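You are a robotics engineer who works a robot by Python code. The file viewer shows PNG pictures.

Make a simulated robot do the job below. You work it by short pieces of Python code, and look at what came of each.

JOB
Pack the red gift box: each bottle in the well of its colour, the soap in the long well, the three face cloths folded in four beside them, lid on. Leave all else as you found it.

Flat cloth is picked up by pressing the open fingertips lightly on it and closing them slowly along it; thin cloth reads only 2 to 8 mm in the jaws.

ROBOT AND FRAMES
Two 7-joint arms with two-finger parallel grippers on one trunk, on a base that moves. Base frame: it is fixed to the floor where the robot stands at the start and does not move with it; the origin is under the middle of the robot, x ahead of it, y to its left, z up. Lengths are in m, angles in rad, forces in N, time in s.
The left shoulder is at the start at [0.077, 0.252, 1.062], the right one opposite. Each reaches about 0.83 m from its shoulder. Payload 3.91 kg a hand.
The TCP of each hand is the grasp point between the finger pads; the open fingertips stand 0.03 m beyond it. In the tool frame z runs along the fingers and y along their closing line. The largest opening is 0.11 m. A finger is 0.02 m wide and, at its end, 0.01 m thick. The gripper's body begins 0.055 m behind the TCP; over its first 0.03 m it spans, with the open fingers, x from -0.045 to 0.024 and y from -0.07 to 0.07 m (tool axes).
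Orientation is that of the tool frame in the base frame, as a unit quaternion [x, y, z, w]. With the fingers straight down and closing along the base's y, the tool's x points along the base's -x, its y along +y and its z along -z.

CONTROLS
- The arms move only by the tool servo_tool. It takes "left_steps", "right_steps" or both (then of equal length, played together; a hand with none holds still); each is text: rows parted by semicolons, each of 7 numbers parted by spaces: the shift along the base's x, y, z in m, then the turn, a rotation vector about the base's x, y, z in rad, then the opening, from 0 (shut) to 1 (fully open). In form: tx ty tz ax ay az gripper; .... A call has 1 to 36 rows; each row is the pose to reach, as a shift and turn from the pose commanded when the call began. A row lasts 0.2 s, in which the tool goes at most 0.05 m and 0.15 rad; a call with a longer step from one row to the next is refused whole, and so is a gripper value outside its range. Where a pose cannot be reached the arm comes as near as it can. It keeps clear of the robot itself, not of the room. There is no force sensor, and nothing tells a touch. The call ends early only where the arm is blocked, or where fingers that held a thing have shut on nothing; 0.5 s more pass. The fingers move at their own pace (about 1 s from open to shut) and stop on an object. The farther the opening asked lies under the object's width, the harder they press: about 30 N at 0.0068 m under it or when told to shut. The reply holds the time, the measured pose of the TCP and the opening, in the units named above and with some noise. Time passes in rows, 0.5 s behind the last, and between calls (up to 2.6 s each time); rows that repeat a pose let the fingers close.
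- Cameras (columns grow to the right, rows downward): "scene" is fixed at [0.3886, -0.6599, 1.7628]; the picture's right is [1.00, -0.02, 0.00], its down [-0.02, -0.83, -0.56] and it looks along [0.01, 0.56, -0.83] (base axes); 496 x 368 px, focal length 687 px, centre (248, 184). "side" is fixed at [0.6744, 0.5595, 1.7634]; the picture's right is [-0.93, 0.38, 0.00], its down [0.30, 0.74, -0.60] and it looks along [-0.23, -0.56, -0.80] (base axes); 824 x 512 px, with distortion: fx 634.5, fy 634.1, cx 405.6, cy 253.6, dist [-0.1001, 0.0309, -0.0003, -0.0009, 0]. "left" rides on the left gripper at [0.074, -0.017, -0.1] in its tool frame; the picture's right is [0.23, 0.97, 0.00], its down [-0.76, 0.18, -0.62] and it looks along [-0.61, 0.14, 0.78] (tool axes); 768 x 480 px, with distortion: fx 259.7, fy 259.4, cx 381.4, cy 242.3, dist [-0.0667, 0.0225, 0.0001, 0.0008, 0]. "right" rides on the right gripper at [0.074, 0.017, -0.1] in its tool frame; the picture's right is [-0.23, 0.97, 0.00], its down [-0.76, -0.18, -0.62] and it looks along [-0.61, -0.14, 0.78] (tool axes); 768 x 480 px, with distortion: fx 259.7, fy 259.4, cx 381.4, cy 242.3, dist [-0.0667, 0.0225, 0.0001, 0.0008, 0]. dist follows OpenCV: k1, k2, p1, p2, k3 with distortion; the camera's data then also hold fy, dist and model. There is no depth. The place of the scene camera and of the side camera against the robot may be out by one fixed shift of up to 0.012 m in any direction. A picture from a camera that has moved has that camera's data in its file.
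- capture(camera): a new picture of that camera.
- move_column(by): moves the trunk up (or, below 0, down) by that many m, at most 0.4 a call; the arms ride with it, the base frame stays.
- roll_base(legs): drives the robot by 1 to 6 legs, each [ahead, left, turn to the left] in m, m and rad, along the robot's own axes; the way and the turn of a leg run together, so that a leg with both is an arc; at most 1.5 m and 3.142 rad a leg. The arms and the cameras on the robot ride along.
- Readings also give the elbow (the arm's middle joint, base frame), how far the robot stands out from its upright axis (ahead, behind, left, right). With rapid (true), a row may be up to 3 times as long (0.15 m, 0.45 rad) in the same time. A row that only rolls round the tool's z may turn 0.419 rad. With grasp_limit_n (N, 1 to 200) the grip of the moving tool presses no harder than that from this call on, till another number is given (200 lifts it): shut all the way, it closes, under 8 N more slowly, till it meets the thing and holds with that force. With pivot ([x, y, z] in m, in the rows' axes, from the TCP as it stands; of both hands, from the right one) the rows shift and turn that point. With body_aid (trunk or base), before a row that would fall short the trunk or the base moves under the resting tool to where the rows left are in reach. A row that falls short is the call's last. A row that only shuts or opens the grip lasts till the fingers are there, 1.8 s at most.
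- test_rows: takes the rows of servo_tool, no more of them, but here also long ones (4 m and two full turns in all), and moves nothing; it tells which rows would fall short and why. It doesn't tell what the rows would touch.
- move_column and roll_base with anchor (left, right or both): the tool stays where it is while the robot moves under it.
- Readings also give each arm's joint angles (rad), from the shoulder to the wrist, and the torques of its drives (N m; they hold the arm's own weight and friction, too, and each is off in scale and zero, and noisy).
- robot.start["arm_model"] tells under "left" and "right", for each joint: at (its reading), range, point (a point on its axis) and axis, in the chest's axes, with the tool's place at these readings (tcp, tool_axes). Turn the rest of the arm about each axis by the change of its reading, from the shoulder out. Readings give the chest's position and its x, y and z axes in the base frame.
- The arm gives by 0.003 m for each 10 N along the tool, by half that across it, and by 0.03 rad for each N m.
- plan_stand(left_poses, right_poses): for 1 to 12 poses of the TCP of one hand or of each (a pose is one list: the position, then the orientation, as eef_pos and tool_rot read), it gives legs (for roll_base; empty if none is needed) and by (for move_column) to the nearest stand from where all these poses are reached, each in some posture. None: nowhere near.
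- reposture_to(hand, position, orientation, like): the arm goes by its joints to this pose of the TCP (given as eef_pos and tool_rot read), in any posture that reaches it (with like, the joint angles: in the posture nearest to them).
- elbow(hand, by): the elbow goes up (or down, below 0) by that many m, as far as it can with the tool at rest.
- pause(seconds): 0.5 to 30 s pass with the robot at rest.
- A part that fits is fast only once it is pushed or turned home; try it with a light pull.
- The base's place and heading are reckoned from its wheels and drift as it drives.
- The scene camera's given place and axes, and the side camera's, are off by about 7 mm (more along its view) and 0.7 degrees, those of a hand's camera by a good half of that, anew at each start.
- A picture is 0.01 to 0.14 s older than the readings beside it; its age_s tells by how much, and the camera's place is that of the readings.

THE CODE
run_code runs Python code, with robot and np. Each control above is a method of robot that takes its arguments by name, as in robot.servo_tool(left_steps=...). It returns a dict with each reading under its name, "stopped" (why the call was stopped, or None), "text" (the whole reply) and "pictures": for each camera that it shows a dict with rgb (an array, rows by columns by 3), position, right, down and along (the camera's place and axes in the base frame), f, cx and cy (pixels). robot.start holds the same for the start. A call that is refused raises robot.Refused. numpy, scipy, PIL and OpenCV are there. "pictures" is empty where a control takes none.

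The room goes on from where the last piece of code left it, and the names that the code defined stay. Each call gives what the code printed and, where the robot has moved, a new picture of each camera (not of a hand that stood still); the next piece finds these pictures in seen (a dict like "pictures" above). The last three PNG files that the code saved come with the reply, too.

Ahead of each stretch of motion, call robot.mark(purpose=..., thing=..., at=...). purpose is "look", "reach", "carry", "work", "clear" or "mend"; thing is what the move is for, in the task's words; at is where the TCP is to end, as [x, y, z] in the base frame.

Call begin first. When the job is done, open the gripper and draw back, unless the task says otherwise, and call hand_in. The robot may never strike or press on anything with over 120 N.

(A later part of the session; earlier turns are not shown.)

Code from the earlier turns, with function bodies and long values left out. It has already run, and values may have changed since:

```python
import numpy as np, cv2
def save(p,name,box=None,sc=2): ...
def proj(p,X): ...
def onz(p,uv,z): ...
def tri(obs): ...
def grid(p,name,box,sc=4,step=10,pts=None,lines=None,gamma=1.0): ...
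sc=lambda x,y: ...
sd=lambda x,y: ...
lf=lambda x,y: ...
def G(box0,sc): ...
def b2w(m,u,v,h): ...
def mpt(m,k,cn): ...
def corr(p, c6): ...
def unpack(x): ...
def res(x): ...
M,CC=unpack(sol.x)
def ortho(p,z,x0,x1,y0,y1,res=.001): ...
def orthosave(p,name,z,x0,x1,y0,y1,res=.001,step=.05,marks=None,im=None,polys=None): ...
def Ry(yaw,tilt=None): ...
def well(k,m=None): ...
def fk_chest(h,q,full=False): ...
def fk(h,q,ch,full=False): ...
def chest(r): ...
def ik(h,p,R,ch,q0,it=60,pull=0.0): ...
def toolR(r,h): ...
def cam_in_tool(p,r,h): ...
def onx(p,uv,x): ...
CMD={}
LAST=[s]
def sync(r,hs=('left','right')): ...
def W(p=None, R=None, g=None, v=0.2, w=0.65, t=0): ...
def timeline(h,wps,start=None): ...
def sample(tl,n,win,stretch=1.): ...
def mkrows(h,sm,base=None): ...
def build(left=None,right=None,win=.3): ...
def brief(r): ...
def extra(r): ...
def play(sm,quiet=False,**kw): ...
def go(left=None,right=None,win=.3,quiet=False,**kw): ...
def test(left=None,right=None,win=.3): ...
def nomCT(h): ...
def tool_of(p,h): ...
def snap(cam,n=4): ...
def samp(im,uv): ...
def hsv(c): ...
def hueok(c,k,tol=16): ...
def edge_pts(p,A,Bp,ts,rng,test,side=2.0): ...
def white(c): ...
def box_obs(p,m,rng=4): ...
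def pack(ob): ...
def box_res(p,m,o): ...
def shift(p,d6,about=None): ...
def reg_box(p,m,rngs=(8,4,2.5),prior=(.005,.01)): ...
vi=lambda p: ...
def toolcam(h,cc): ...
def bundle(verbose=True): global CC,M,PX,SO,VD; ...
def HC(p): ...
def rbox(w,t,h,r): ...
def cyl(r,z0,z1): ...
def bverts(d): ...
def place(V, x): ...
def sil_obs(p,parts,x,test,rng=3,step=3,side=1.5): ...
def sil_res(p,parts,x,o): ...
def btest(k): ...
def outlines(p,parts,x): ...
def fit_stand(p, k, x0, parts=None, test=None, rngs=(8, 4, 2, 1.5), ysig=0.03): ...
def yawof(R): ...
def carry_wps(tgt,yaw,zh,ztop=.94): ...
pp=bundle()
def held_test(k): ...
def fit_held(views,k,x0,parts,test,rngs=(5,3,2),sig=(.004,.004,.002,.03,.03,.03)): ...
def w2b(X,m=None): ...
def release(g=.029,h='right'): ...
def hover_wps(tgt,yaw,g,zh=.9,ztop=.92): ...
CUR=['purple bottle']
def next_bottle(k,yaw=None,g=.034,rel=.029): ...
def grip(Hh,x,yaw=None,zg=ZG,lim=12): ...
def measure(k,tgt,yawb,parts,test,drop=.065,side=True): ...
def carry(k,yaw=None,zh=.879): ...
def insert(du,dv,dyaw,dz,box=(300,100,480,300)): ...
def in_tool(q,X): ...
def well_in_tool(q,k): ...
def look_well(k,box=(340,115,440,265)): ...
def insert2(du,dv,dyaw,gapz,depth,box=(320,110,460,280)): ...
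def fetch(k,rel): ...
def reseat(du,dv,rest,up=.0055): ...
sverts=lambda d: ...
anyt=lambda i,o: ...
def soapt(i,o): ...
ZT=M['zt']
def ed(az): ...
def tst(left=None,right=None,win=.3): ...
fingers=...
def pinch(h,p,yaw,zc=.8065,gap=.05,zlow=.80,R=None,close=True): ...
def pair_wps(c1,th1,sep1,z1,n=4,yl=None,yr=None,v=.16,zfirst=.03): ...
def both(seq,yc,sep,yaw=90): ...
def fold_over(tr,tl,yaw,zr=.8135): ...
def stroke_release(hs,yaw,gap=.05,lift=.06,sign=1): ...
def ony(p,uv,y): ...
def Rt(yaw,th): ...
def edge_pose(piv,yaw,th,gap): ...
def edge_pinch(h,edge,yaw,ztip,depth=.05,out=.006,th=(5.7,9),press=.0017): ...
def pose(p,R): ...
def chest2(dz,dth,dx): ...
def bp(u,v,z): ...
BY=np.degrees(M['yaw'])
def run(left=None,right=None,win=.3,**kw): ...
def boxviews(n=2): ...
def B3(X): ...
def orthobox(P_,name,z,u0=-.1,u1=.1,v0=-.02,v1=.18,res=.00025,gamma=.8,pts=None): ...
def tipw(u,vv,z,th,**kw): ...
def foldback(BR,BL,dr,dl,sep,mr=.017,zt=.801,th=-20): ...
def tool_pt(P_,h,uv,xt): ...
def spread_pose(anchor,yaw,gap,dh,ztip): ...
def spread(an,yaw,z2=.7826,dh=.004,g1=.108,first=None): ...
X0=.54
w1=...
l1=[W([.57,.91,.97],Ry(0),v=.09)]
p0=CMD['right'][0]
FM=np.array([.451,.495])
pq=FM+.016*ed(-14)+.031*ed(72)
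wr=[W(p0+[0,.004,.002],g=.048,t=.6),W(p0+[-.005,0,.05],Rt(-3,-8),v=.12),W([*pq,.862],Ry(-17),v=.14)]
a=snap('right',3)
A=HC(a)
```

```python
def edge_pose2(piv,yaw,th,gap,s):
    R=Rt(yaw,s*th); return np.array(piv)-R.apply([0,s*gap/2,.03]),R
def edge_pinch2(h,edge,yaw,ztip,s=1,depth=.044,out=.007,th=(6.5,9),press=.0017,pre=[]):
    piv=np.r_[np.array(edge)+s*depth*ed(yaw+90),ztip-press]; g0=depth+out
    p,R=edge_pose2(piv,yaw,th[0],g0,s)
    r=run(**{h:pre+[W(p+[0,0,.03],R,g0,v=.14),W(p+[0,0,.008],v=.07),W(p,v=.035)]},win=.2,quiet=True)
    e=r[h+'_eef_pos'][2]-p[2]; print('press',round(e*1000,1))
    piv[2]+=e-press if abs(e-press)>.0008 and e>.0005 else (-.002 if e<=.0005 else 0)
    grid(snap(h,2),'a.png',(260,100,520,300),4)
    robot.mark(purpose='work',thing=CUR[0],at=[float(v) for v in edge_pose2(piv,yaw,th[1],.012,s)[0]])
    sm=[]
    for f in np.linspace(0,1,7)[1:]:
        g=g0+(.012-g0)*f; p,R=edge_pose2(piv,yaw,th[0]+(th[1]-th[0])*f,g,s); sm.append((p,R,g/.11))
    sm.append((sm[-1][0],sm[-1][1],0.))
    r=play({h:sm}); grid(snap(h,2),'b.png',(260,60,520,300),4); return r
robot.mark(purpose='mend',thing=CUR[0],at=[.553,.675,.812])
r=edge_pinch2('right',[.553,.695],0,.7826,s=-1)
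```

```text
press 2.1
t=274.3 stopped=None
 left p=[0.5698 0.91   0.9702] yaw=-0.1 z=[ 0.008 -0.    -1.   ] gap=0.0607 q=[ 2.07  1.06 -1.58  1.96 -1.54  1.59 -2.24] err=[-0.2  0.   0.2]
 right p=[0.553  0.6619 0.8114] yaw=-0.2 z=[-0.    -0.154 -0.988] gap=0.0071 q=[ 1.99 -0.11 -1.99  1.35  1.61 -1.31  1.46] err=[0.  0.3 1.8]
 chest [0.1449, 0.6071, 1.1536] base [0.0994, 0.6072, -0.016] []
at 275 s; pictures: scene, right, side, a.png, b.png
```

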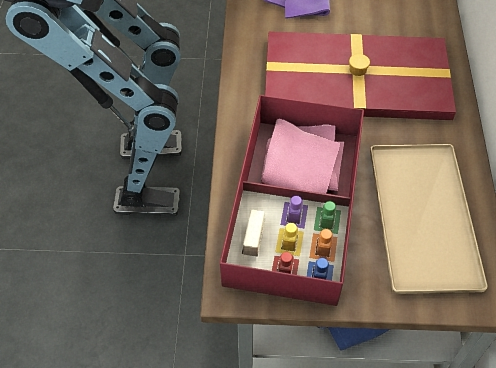

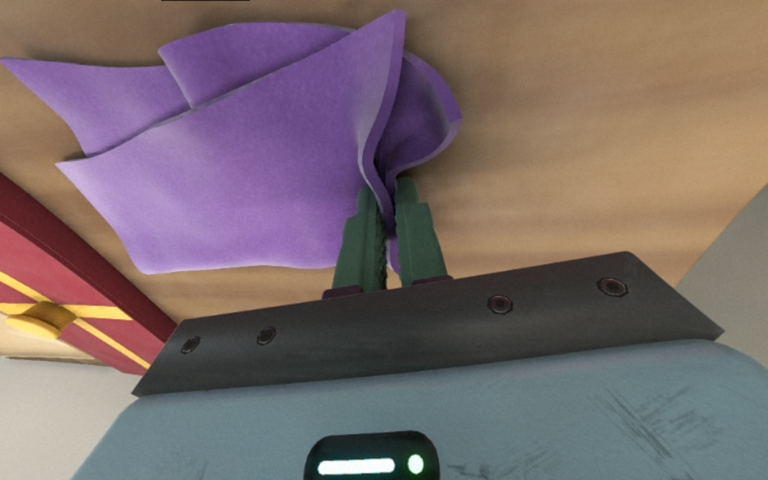

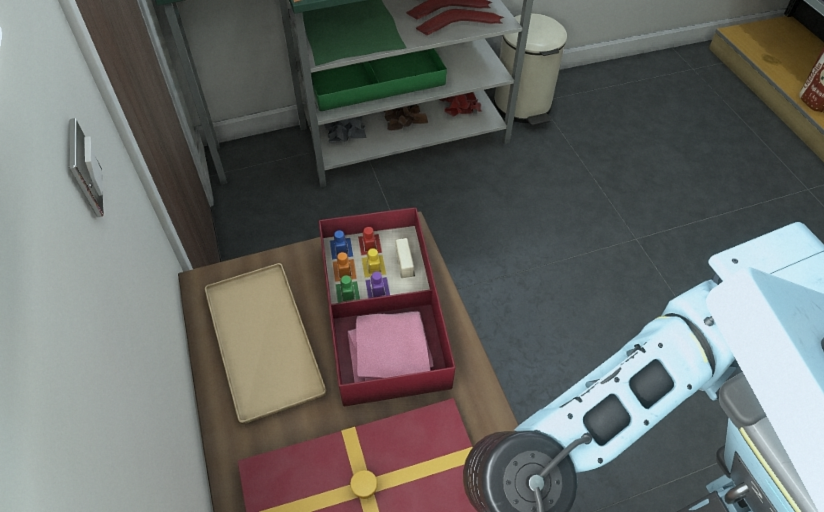

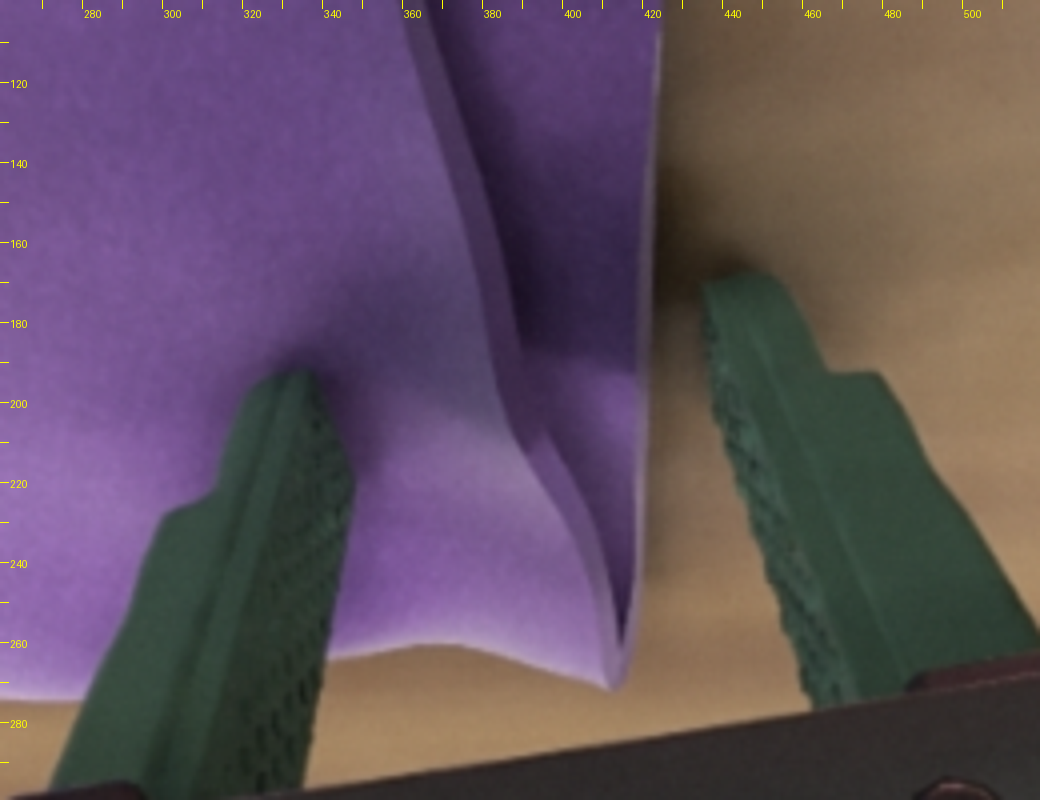

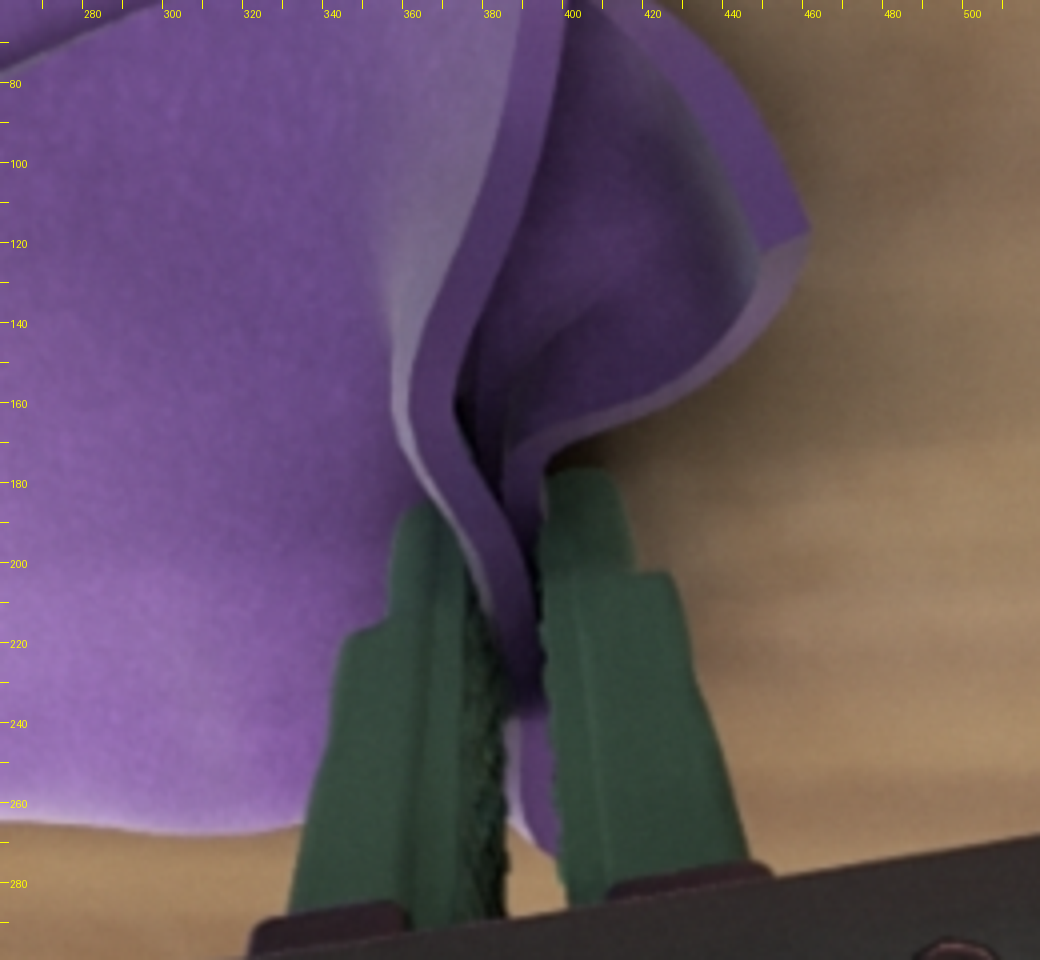

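```python
w1=[W([.553,.655,.85],Rt(0,-6),v=.09),W([.548,.60,.96],Rt(0,-2),v=.17),W([.535,.49,1.09],Ry(-2),v=.2),W([.525,.29,1.143],Ry(-8),v=.22),W(bp(.012,.10,1.14),Ry(BY),v=.16)]
robot.mark(purpose='carry',thing=CUR[0],at=[*map(float,w1[-1]['p'])])
r=run(right=w1,win=.5)
a=snap('right',1); b=snap('side',1); c=snap('scene',1)
a=snap('right',3); b=snap('side',3); c=snap('scene',3); A=HC(a)
S1=pp[1]|{'rgb':b['rgb']}; S0=pp[0]|{'rgb':c['rgb']}
grid(a,'a.png',(280,0,480,220),5,gamma=.8); grid(b,'b.png',(320,190,470,360),6.5,gamma=.8); grid(c,'c.png',(250,0,380,140),8,gamma=.7)
```

```text
t=279.9 stopped=None
 left p=[0.5698 0.91   0.9702] yaw=-0.1 z=[ 0.008 -0.    -1.   ] gap=0.0607 q=[ 2.07  1.06 -1.58  1.96 -1.54  1.58 -2.24] err=[-0.2  0.   0.2]
 right p=[0.5134 0.0671 1.1406] yaw=-12.3 z=[-0.003  0.006 -1.   ] gap=0.0069 q=[ 2.62  1.37 -1.7   1.58  1.7  -2.02  0.44] err=[ 0.3 -0.5  0.6]
 chest [0.1448, 0.607, 1.1543] base [0.0994, 0.6072, -0.016] []
at 282 s; pictures: scene, right, side, a.png, b.png, c.png
```

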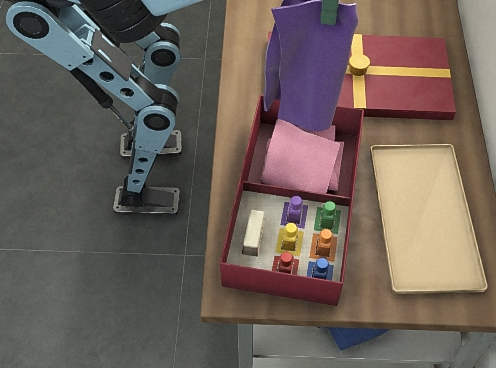

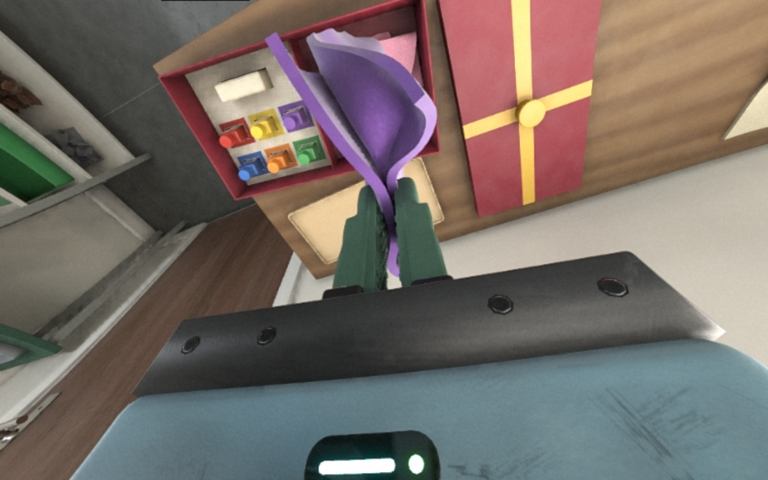

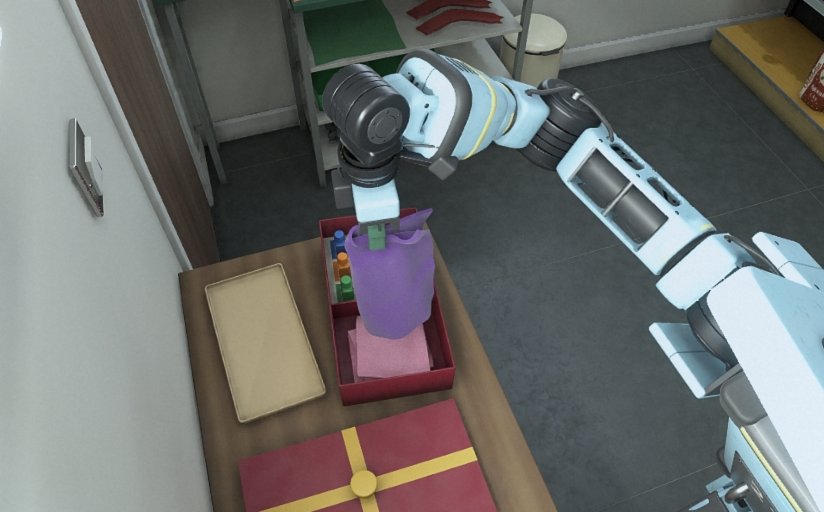

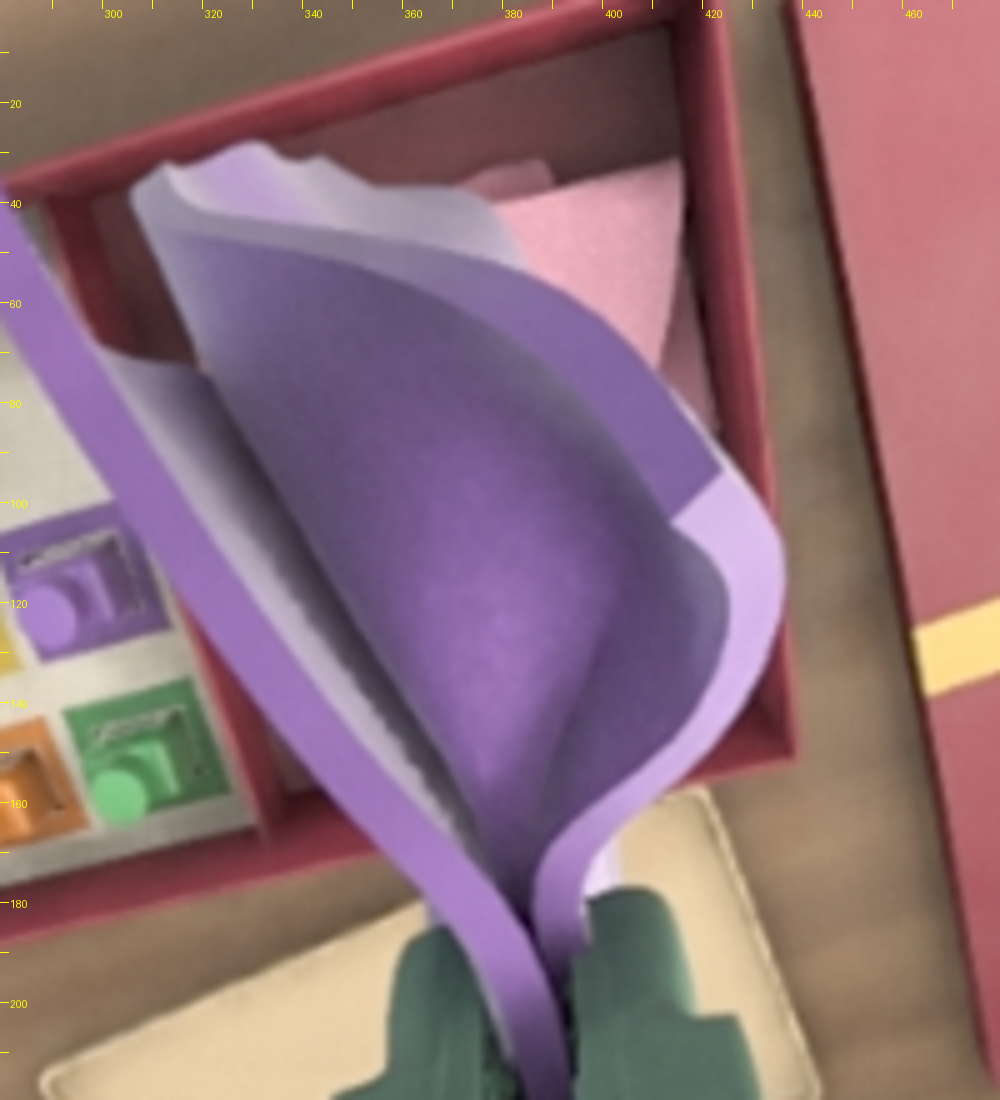

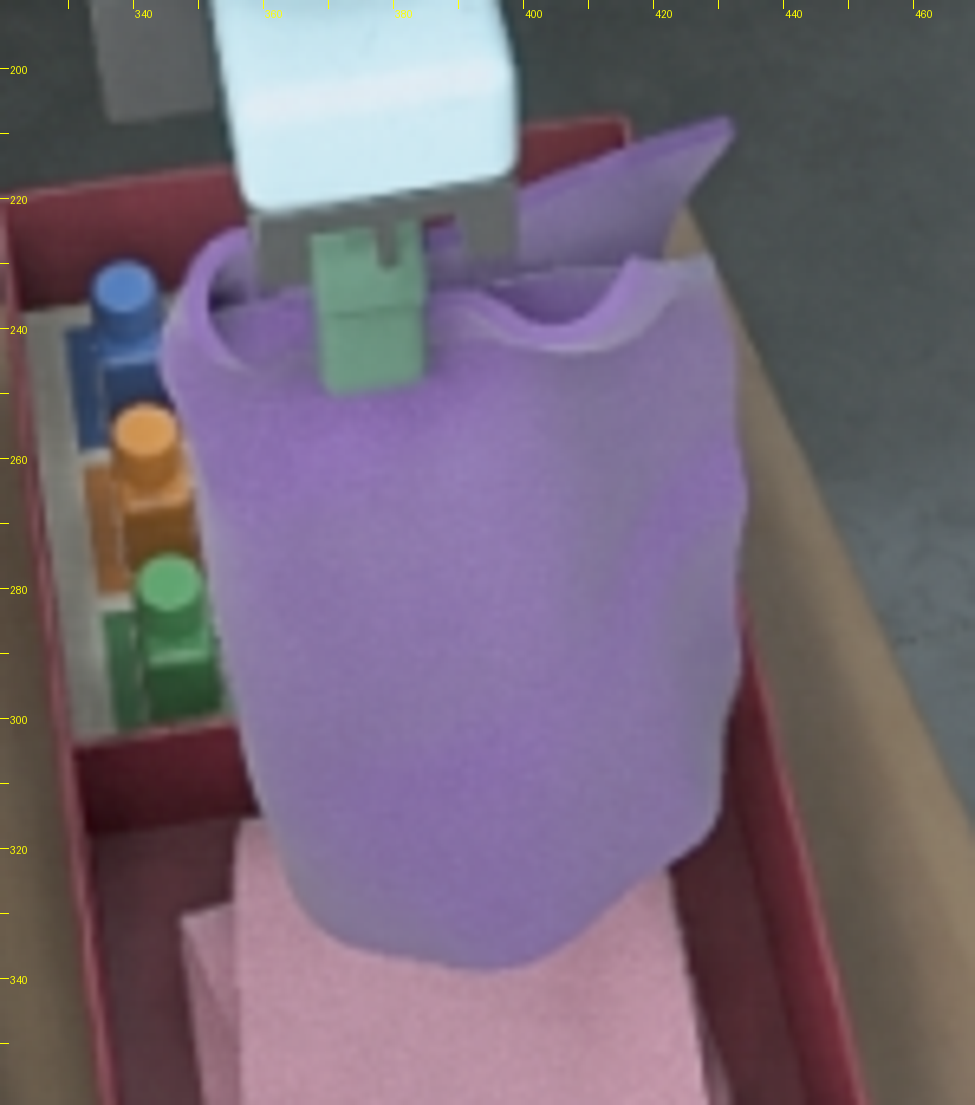

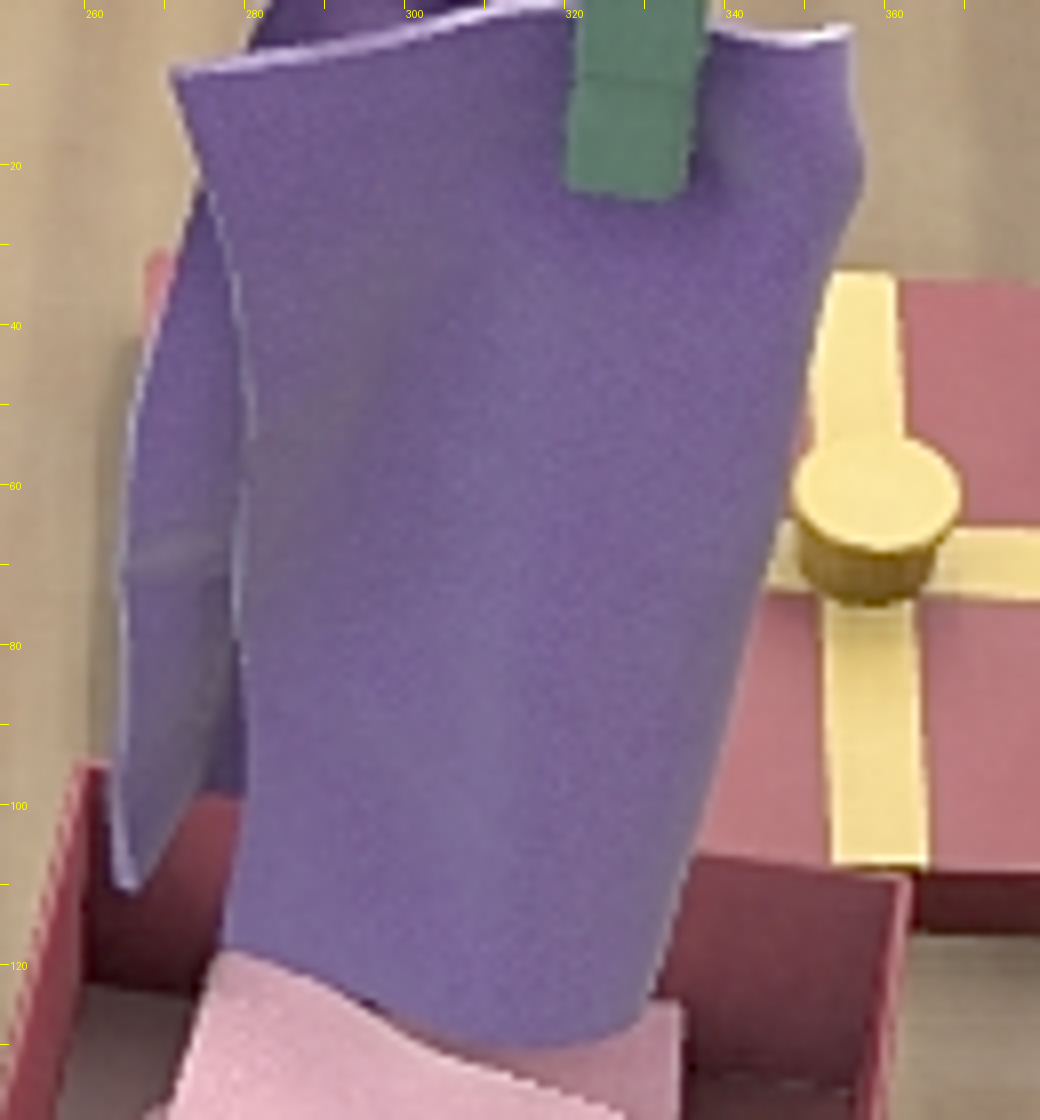

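```python
for nm,h_,s_ in(('FM',(307,38),(265.5,110.5)),('FB',(319,73),(277.5,119)),('FB2',(300,68),(277.5,119))):
    X,e=tri([(A,np.array(h_,float)),(S0,np.array(s_,float))]); print(nm,B3(X),round(X[2],3),e,proj(S1,X))
for nm,h_,s_ in(('crease',(366,329),(330,125)),('HB',(431.5,208.5),(271,8.5)),('FM side',(429,314),(265.5,110.5))):
    X,e=tri([(S1,np.array(h_,float)),(S0,np.array(s_,float))]); print(nm,B3(X),round(X[2],3),e)
X,e=tri([(S1,np.array([417.,229.5])),(A,np.array([419.,99]))]); print('HM',B3(X),round(X[2],3),e)
for s_ in((385,338.5),(395,338.5),(410,330)):
    print(s_,[ (np.round(w2b(onz(S1,np.array(s_,float),z))[:2],3)) for z in(.88,.90,.92)])
print(B3(LAST[0]['right_eef_pos']))
```

```text
FM [-0.0686  0.0482  0.1815] 0.958 [array([3.8, 9.7]), array([-4.6, -0.7])] [426.7773 268.894 ]
FB [-0.0451  0.0456  0.1677] 0.944 [array([1.6, 3.7]), array([-2.2, -0. ])] [411.5816 274.8342]
FB2 [-0.0485  0.0337  0.1818] 0.958 [array([4.4, 9.8]), array([-5.4, -0.4])] [412.4386 263.2607]
crease [0.0388 0.0969 0.1102] 0.887 [array([-0.8,  0.1]), array([-0.7, -0.1])]
HB [-0.0632  0.0786  0.3589] 1.135 [array([-1.1,  0.3]), array([-1.1, -0.2])]
FM side [-0.0665  0.0957  0.1252] 0.902 [array([ 1.3, -0.3]), array([1.3, 0.4])]
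HM [-0.0387  0.1173  0.3675] 1.144 [array([0.4, 0.1]), array([-0.3,  1.9])]
(385, 338.5) [array([0.01 , 0.115]), array([0.011, 0.127]), array([0.012, 0.138])]
(395, 338.5) [array([-0.006,  0.118]), array([-0.004,  0.129]), array([-0.003,  0.141])]
(410, 330) [array([-0.032,  0.107]), array([-0.03 ,  0.118]), array([-0.028,  0.13 ])]
[0.0108 0.0972 0.3641]
at 282 s; pictures: none, as the robot has not moved
```

```python
U0=.026
wps=[W(bp(U0,.125,1.095),v=.1),W(bp(U0,.146,1.064),v=.07),W(bp(U0,.149,1.038),v=.07),W(bp(U0,.104,1.017),v=.1),W(bp(U0,.054,.969),v=.1),W(bp(U0,.035,.935),v=.07)]
robot.mark(purpose='work',thing=CUR[0],at=[*map(float,wps[-1]['p'])])
r=run(right=wps,win=.3)
A,S1,S0=boxviews(2)
q,o,dx=reg_box(A,M); print(dx,o and o['rms']); orthobox(q,'b.png',.805)
```

```text
t=285.4 stopped=None
 left p=[0.5699 0.9099 0.9702] yaw=-0.1 z=[ 0.008 -0.    -1.   ] gap=0.0607 q=[ 2.07  1.06 -1.58  1.96 -1.54  1.58 -2.24] err=[-0.1 -0.1  0.2]
 right p=[0.5135 0.0011 0.9351] yaw=-12.4 z=[-0.006  0.003 -1.   ] gap=0.0069 q=[ 2.28  1.51 -1.9   1.54  1.59 -1.5   0.24] err=[0.6 0.  0.1]
 chest [0.1451, 0.6069, 1.1536] base [0.0994, 0.6072, -0.016] []
[ 0.006   0.0007  0.0034  0.0207  0.0001 -0.0023] 0.10719825840813457
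at 286 s; pictures: scene, right, side, a.png, c.png, b.png
```

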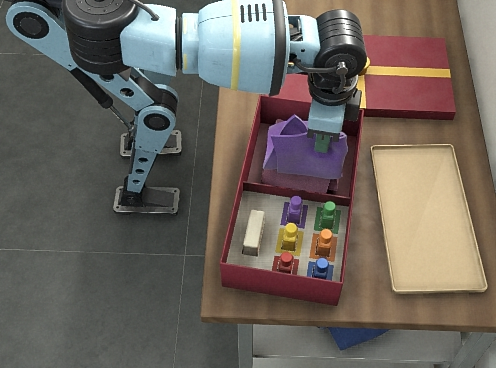

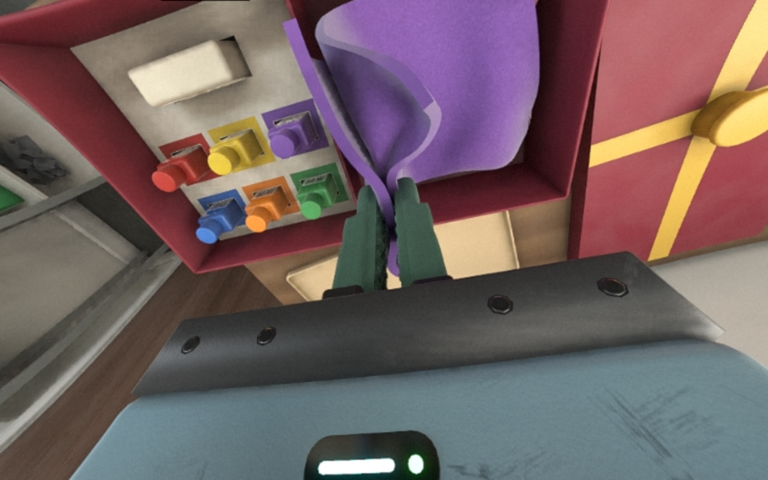

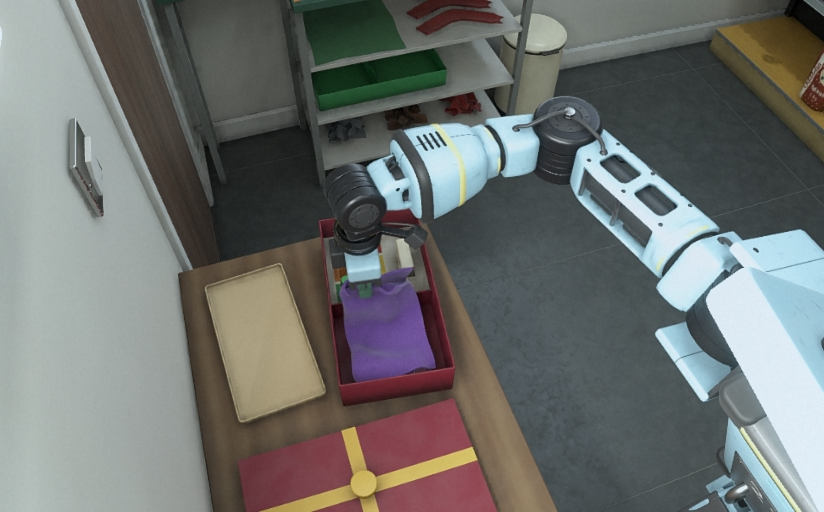

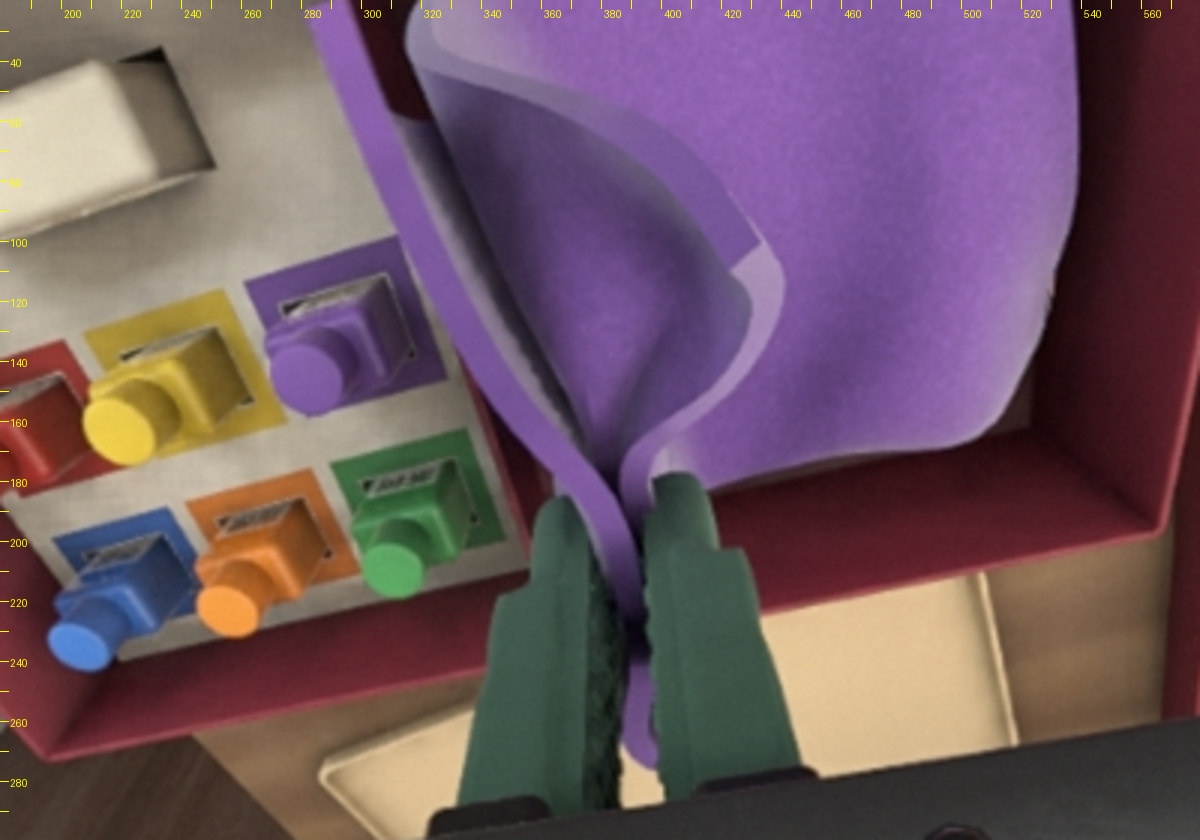

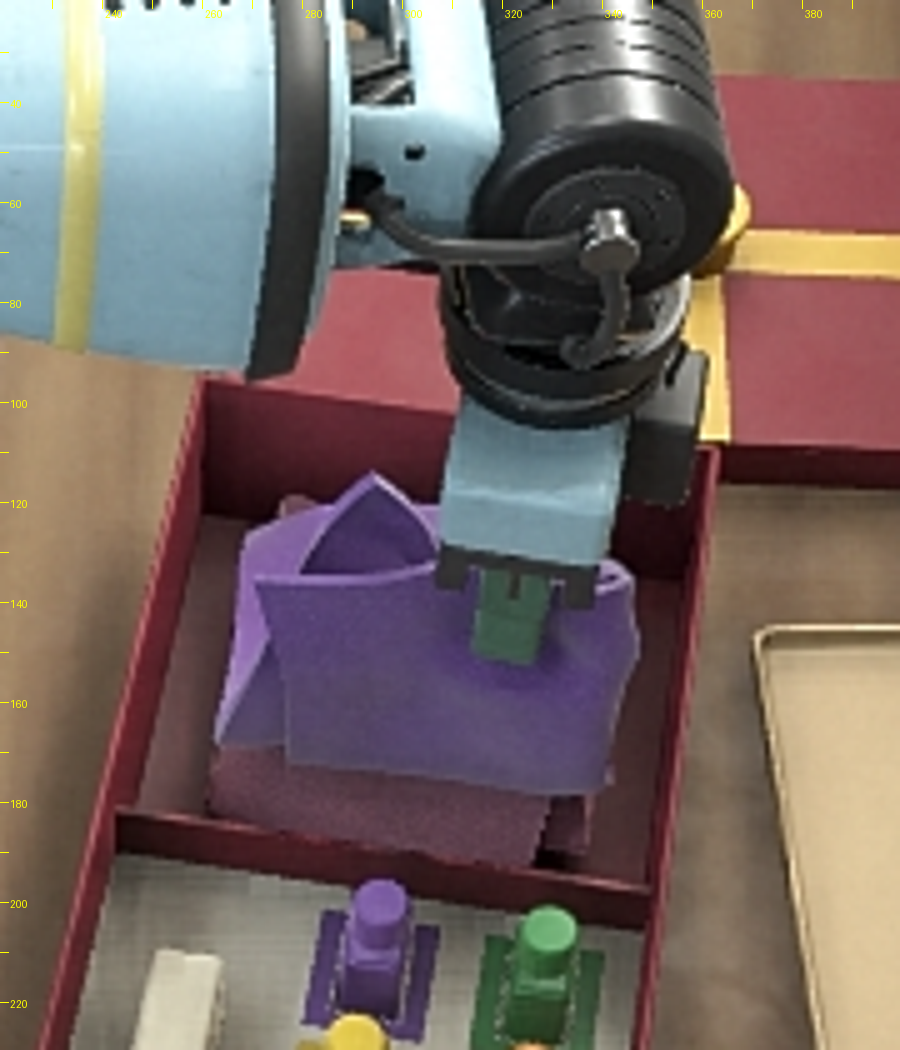

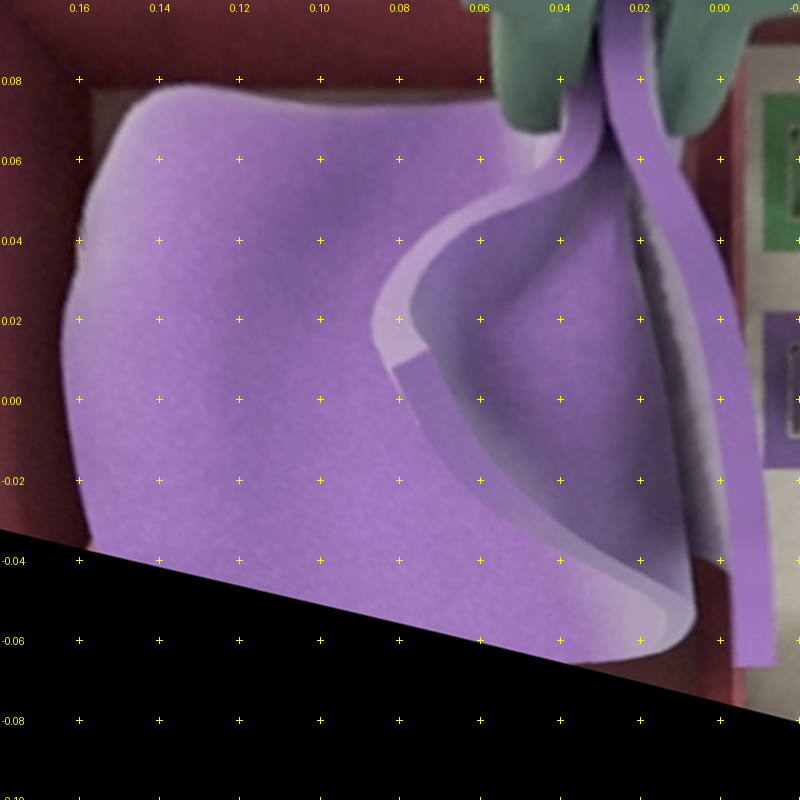

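```python
b=snap('side',10); S1=pp[1]|{'rgb':b['rgb']}; a=snap('right',5); A=HC(a); q,o,dx=reg_box(A,M)
grid(b,'b.png',(330,260,460,395),8,gamma=.75); grid(a,'a.png',(400,0,580,200),5.5)
orthobox(S1,'c.png',.805,gamma=.7)
```

```text
at 286 s; pictures: b.png, a.png, c.png
```

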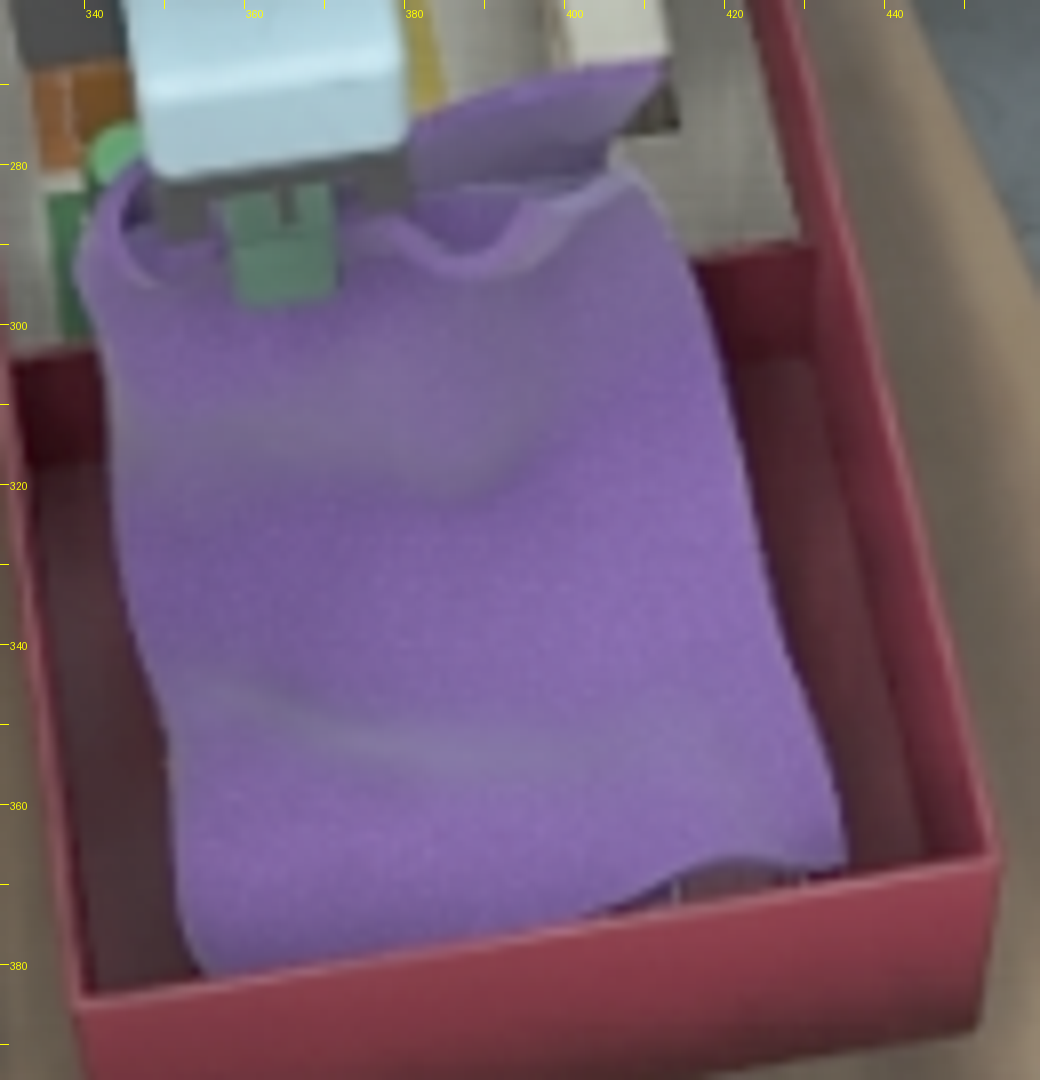

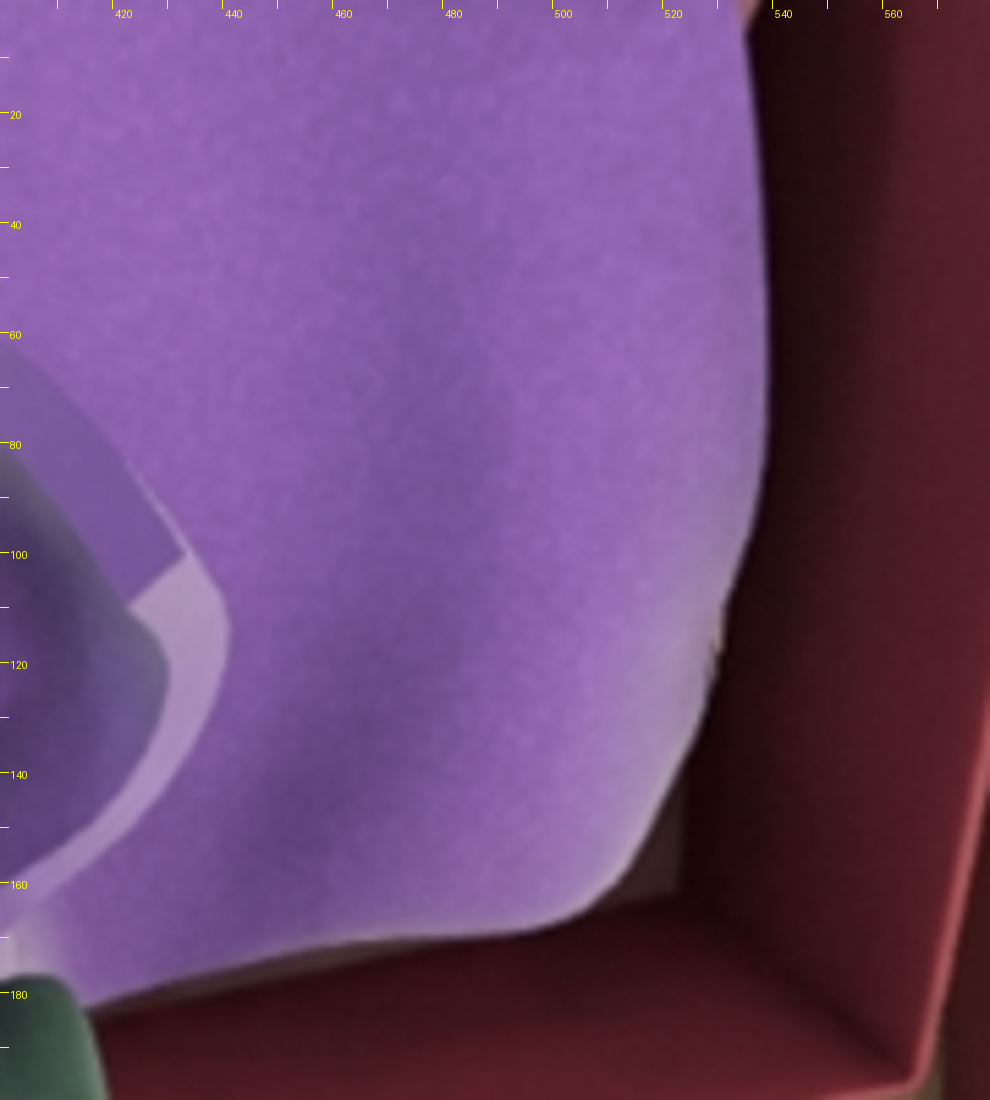

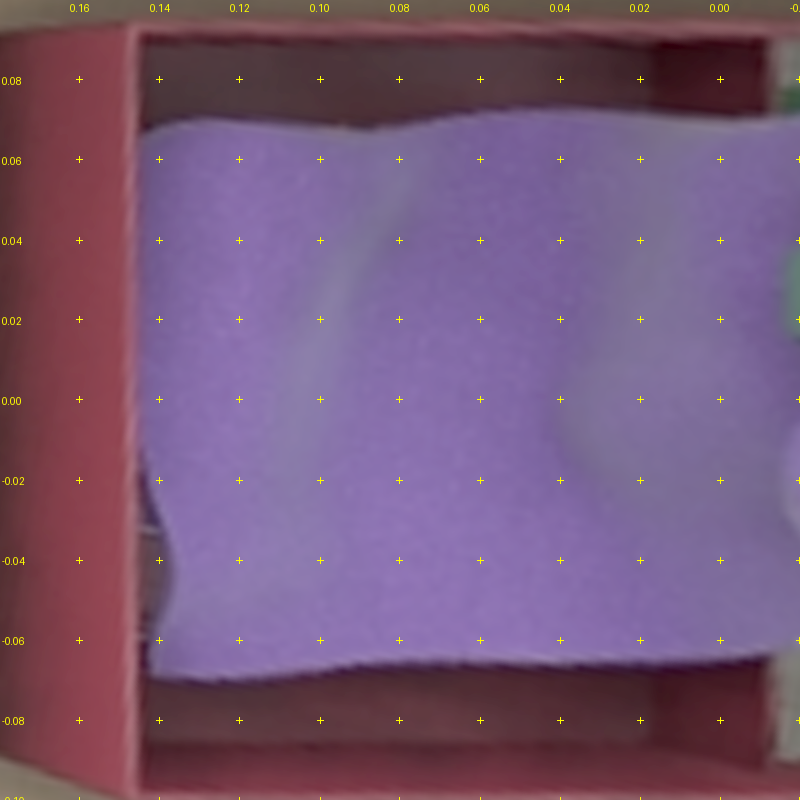

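```python
he=np.array([(415,182),(440,175),(470,170),(495,169),(505,165),(513,158),(522,142),(529,122),(534,100),(538,80),(539,60),(537,30),(535,5)],float)
hs=np.concatenate([np.linspace(he[i],he[i+1],12) for i in range(len(he)-1)])
for s_ in((344,325),(346,336),(350.5,350),(351,362),(352,374),(354.5,380),(405,372.5),(412,369.5)):
    best=min((tri([(q,h_),(S1,np.array(s_,float))]) for h_ in hs),key=lambda t:np.abs(t[1]).sum()); print(s_,B3(best[0]),round(best[0][2],4),np.abs(best[1]).sum().round(1))
c=snap('scene',8); S0=pp[0]|{'rgb':c['rgb']}
for nm,h_,s_ in(('FM',(435.5,367),(268.5,127)),):
    X,e=tri([(S1,np.array(h_,float)),(S0,np.array(s_,float))]); print(nm,B3(X),round(X[2],3),e)
grid(c,'c.png',(245,100,365,200),9,gamma=.75)
```

```text
(344, 325) [0.0678 0.0525 0.0524] 0.829 12.5
(346, 336) [0.0711 0.0603 0.0349] 0.8114 0.3
(350.5, 350) [0.0669 0.0927 0.0426] 0.8191 0.3
(351, 362) [0.0687 0.1172 0.0462] 0.8227 0.1
(352, 374) [0.0699 0.1367 0.0413] 0.8178 0.0
(354.5, 380) [0.0673 0.1453 0.0357] 0.8122 0.1
(405, 372.5) [-0.0157  0.1519  0.0471] 0.8236 0.1
(412, 369.5) [-0.0279  0.149   0.0481] 0.8246 0.5
FM [-0.0693  0.1412  0.0278] 0.804 [array([ 0.1, -0. ]), array([0.1, 0.1])]
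at 286 s; pictures: c.png
```

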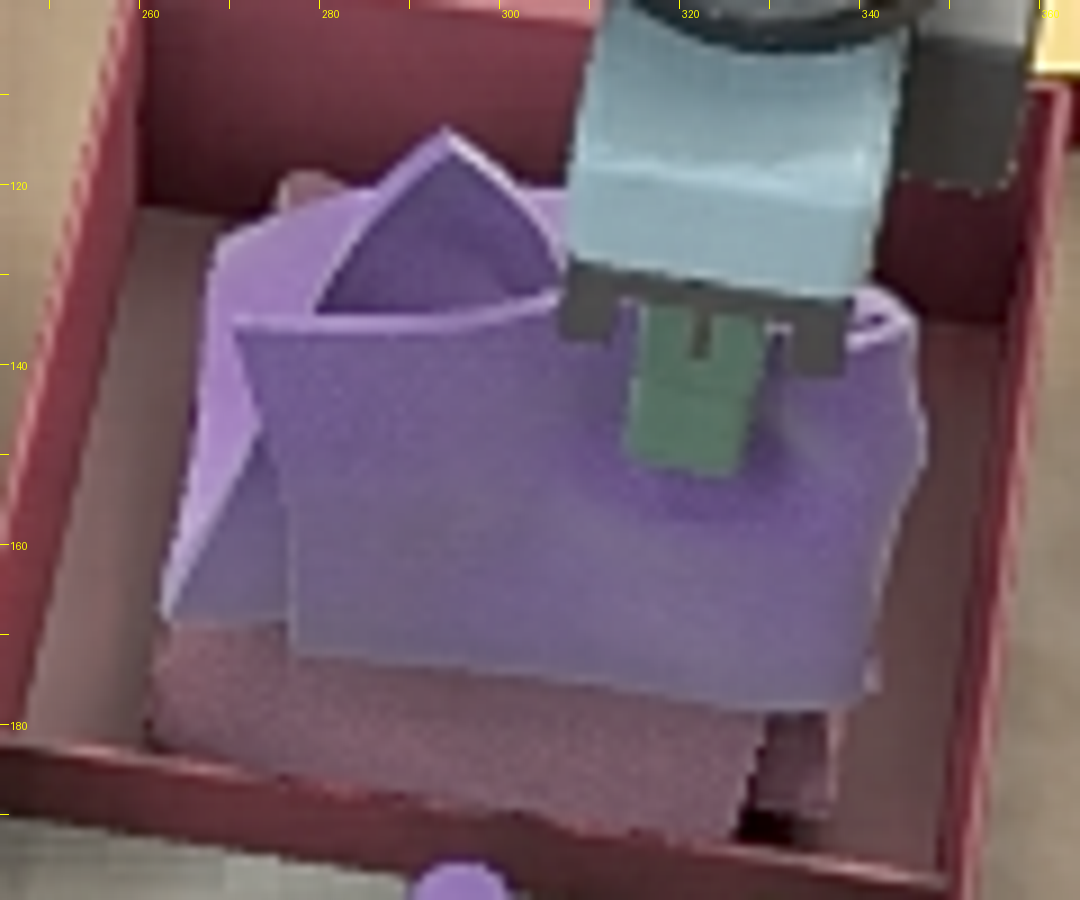

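```python
wps=[W(bp(U0,-.018,.942),v=.06)]
robot.mark(purpose='work',thing=CUR[0],at=[*map(float,wps[-1]['p'])])
r=run(right=wps,win=.3)
b=snap('side',6); S1=pp[1]|{'rgb':b['rgb']}; a=snap('right',4); A=HC(a); q,o,dx=reg_box(A,M)
grid(b,'b.png',(330,250,460,395),7.5,gamma=.75); orthobox(q,'a.png',.805); 
```

```text
t=287.2 stopped=None
 left p=[0.5698 0.91   0.9702] yaw=-0.1 z=[ 0.008 -0.    -1.   ] gap=0.0607 q=[ 2.07  1.06 -1.58  1.96 -1.54  1.58 -2.24] err=[-0.2  0.   0.2]
 right p=[ 0.5019 -0.0509  0.9429] yaw=-12.5 z=[-0.008  0.001 -1.   ] gap=0.0069 q=[ 2.26  1.52 -1.86  1.38  1.6  -1.53  0.07] err=[ 0.3 -0.2  0.9]
 chest [0.1451, 0.6069, 1.1536] base [0.0994, 0.6072, -0.016] []
at 287 s; pictures: scene, right, side, b.png, a.png
```

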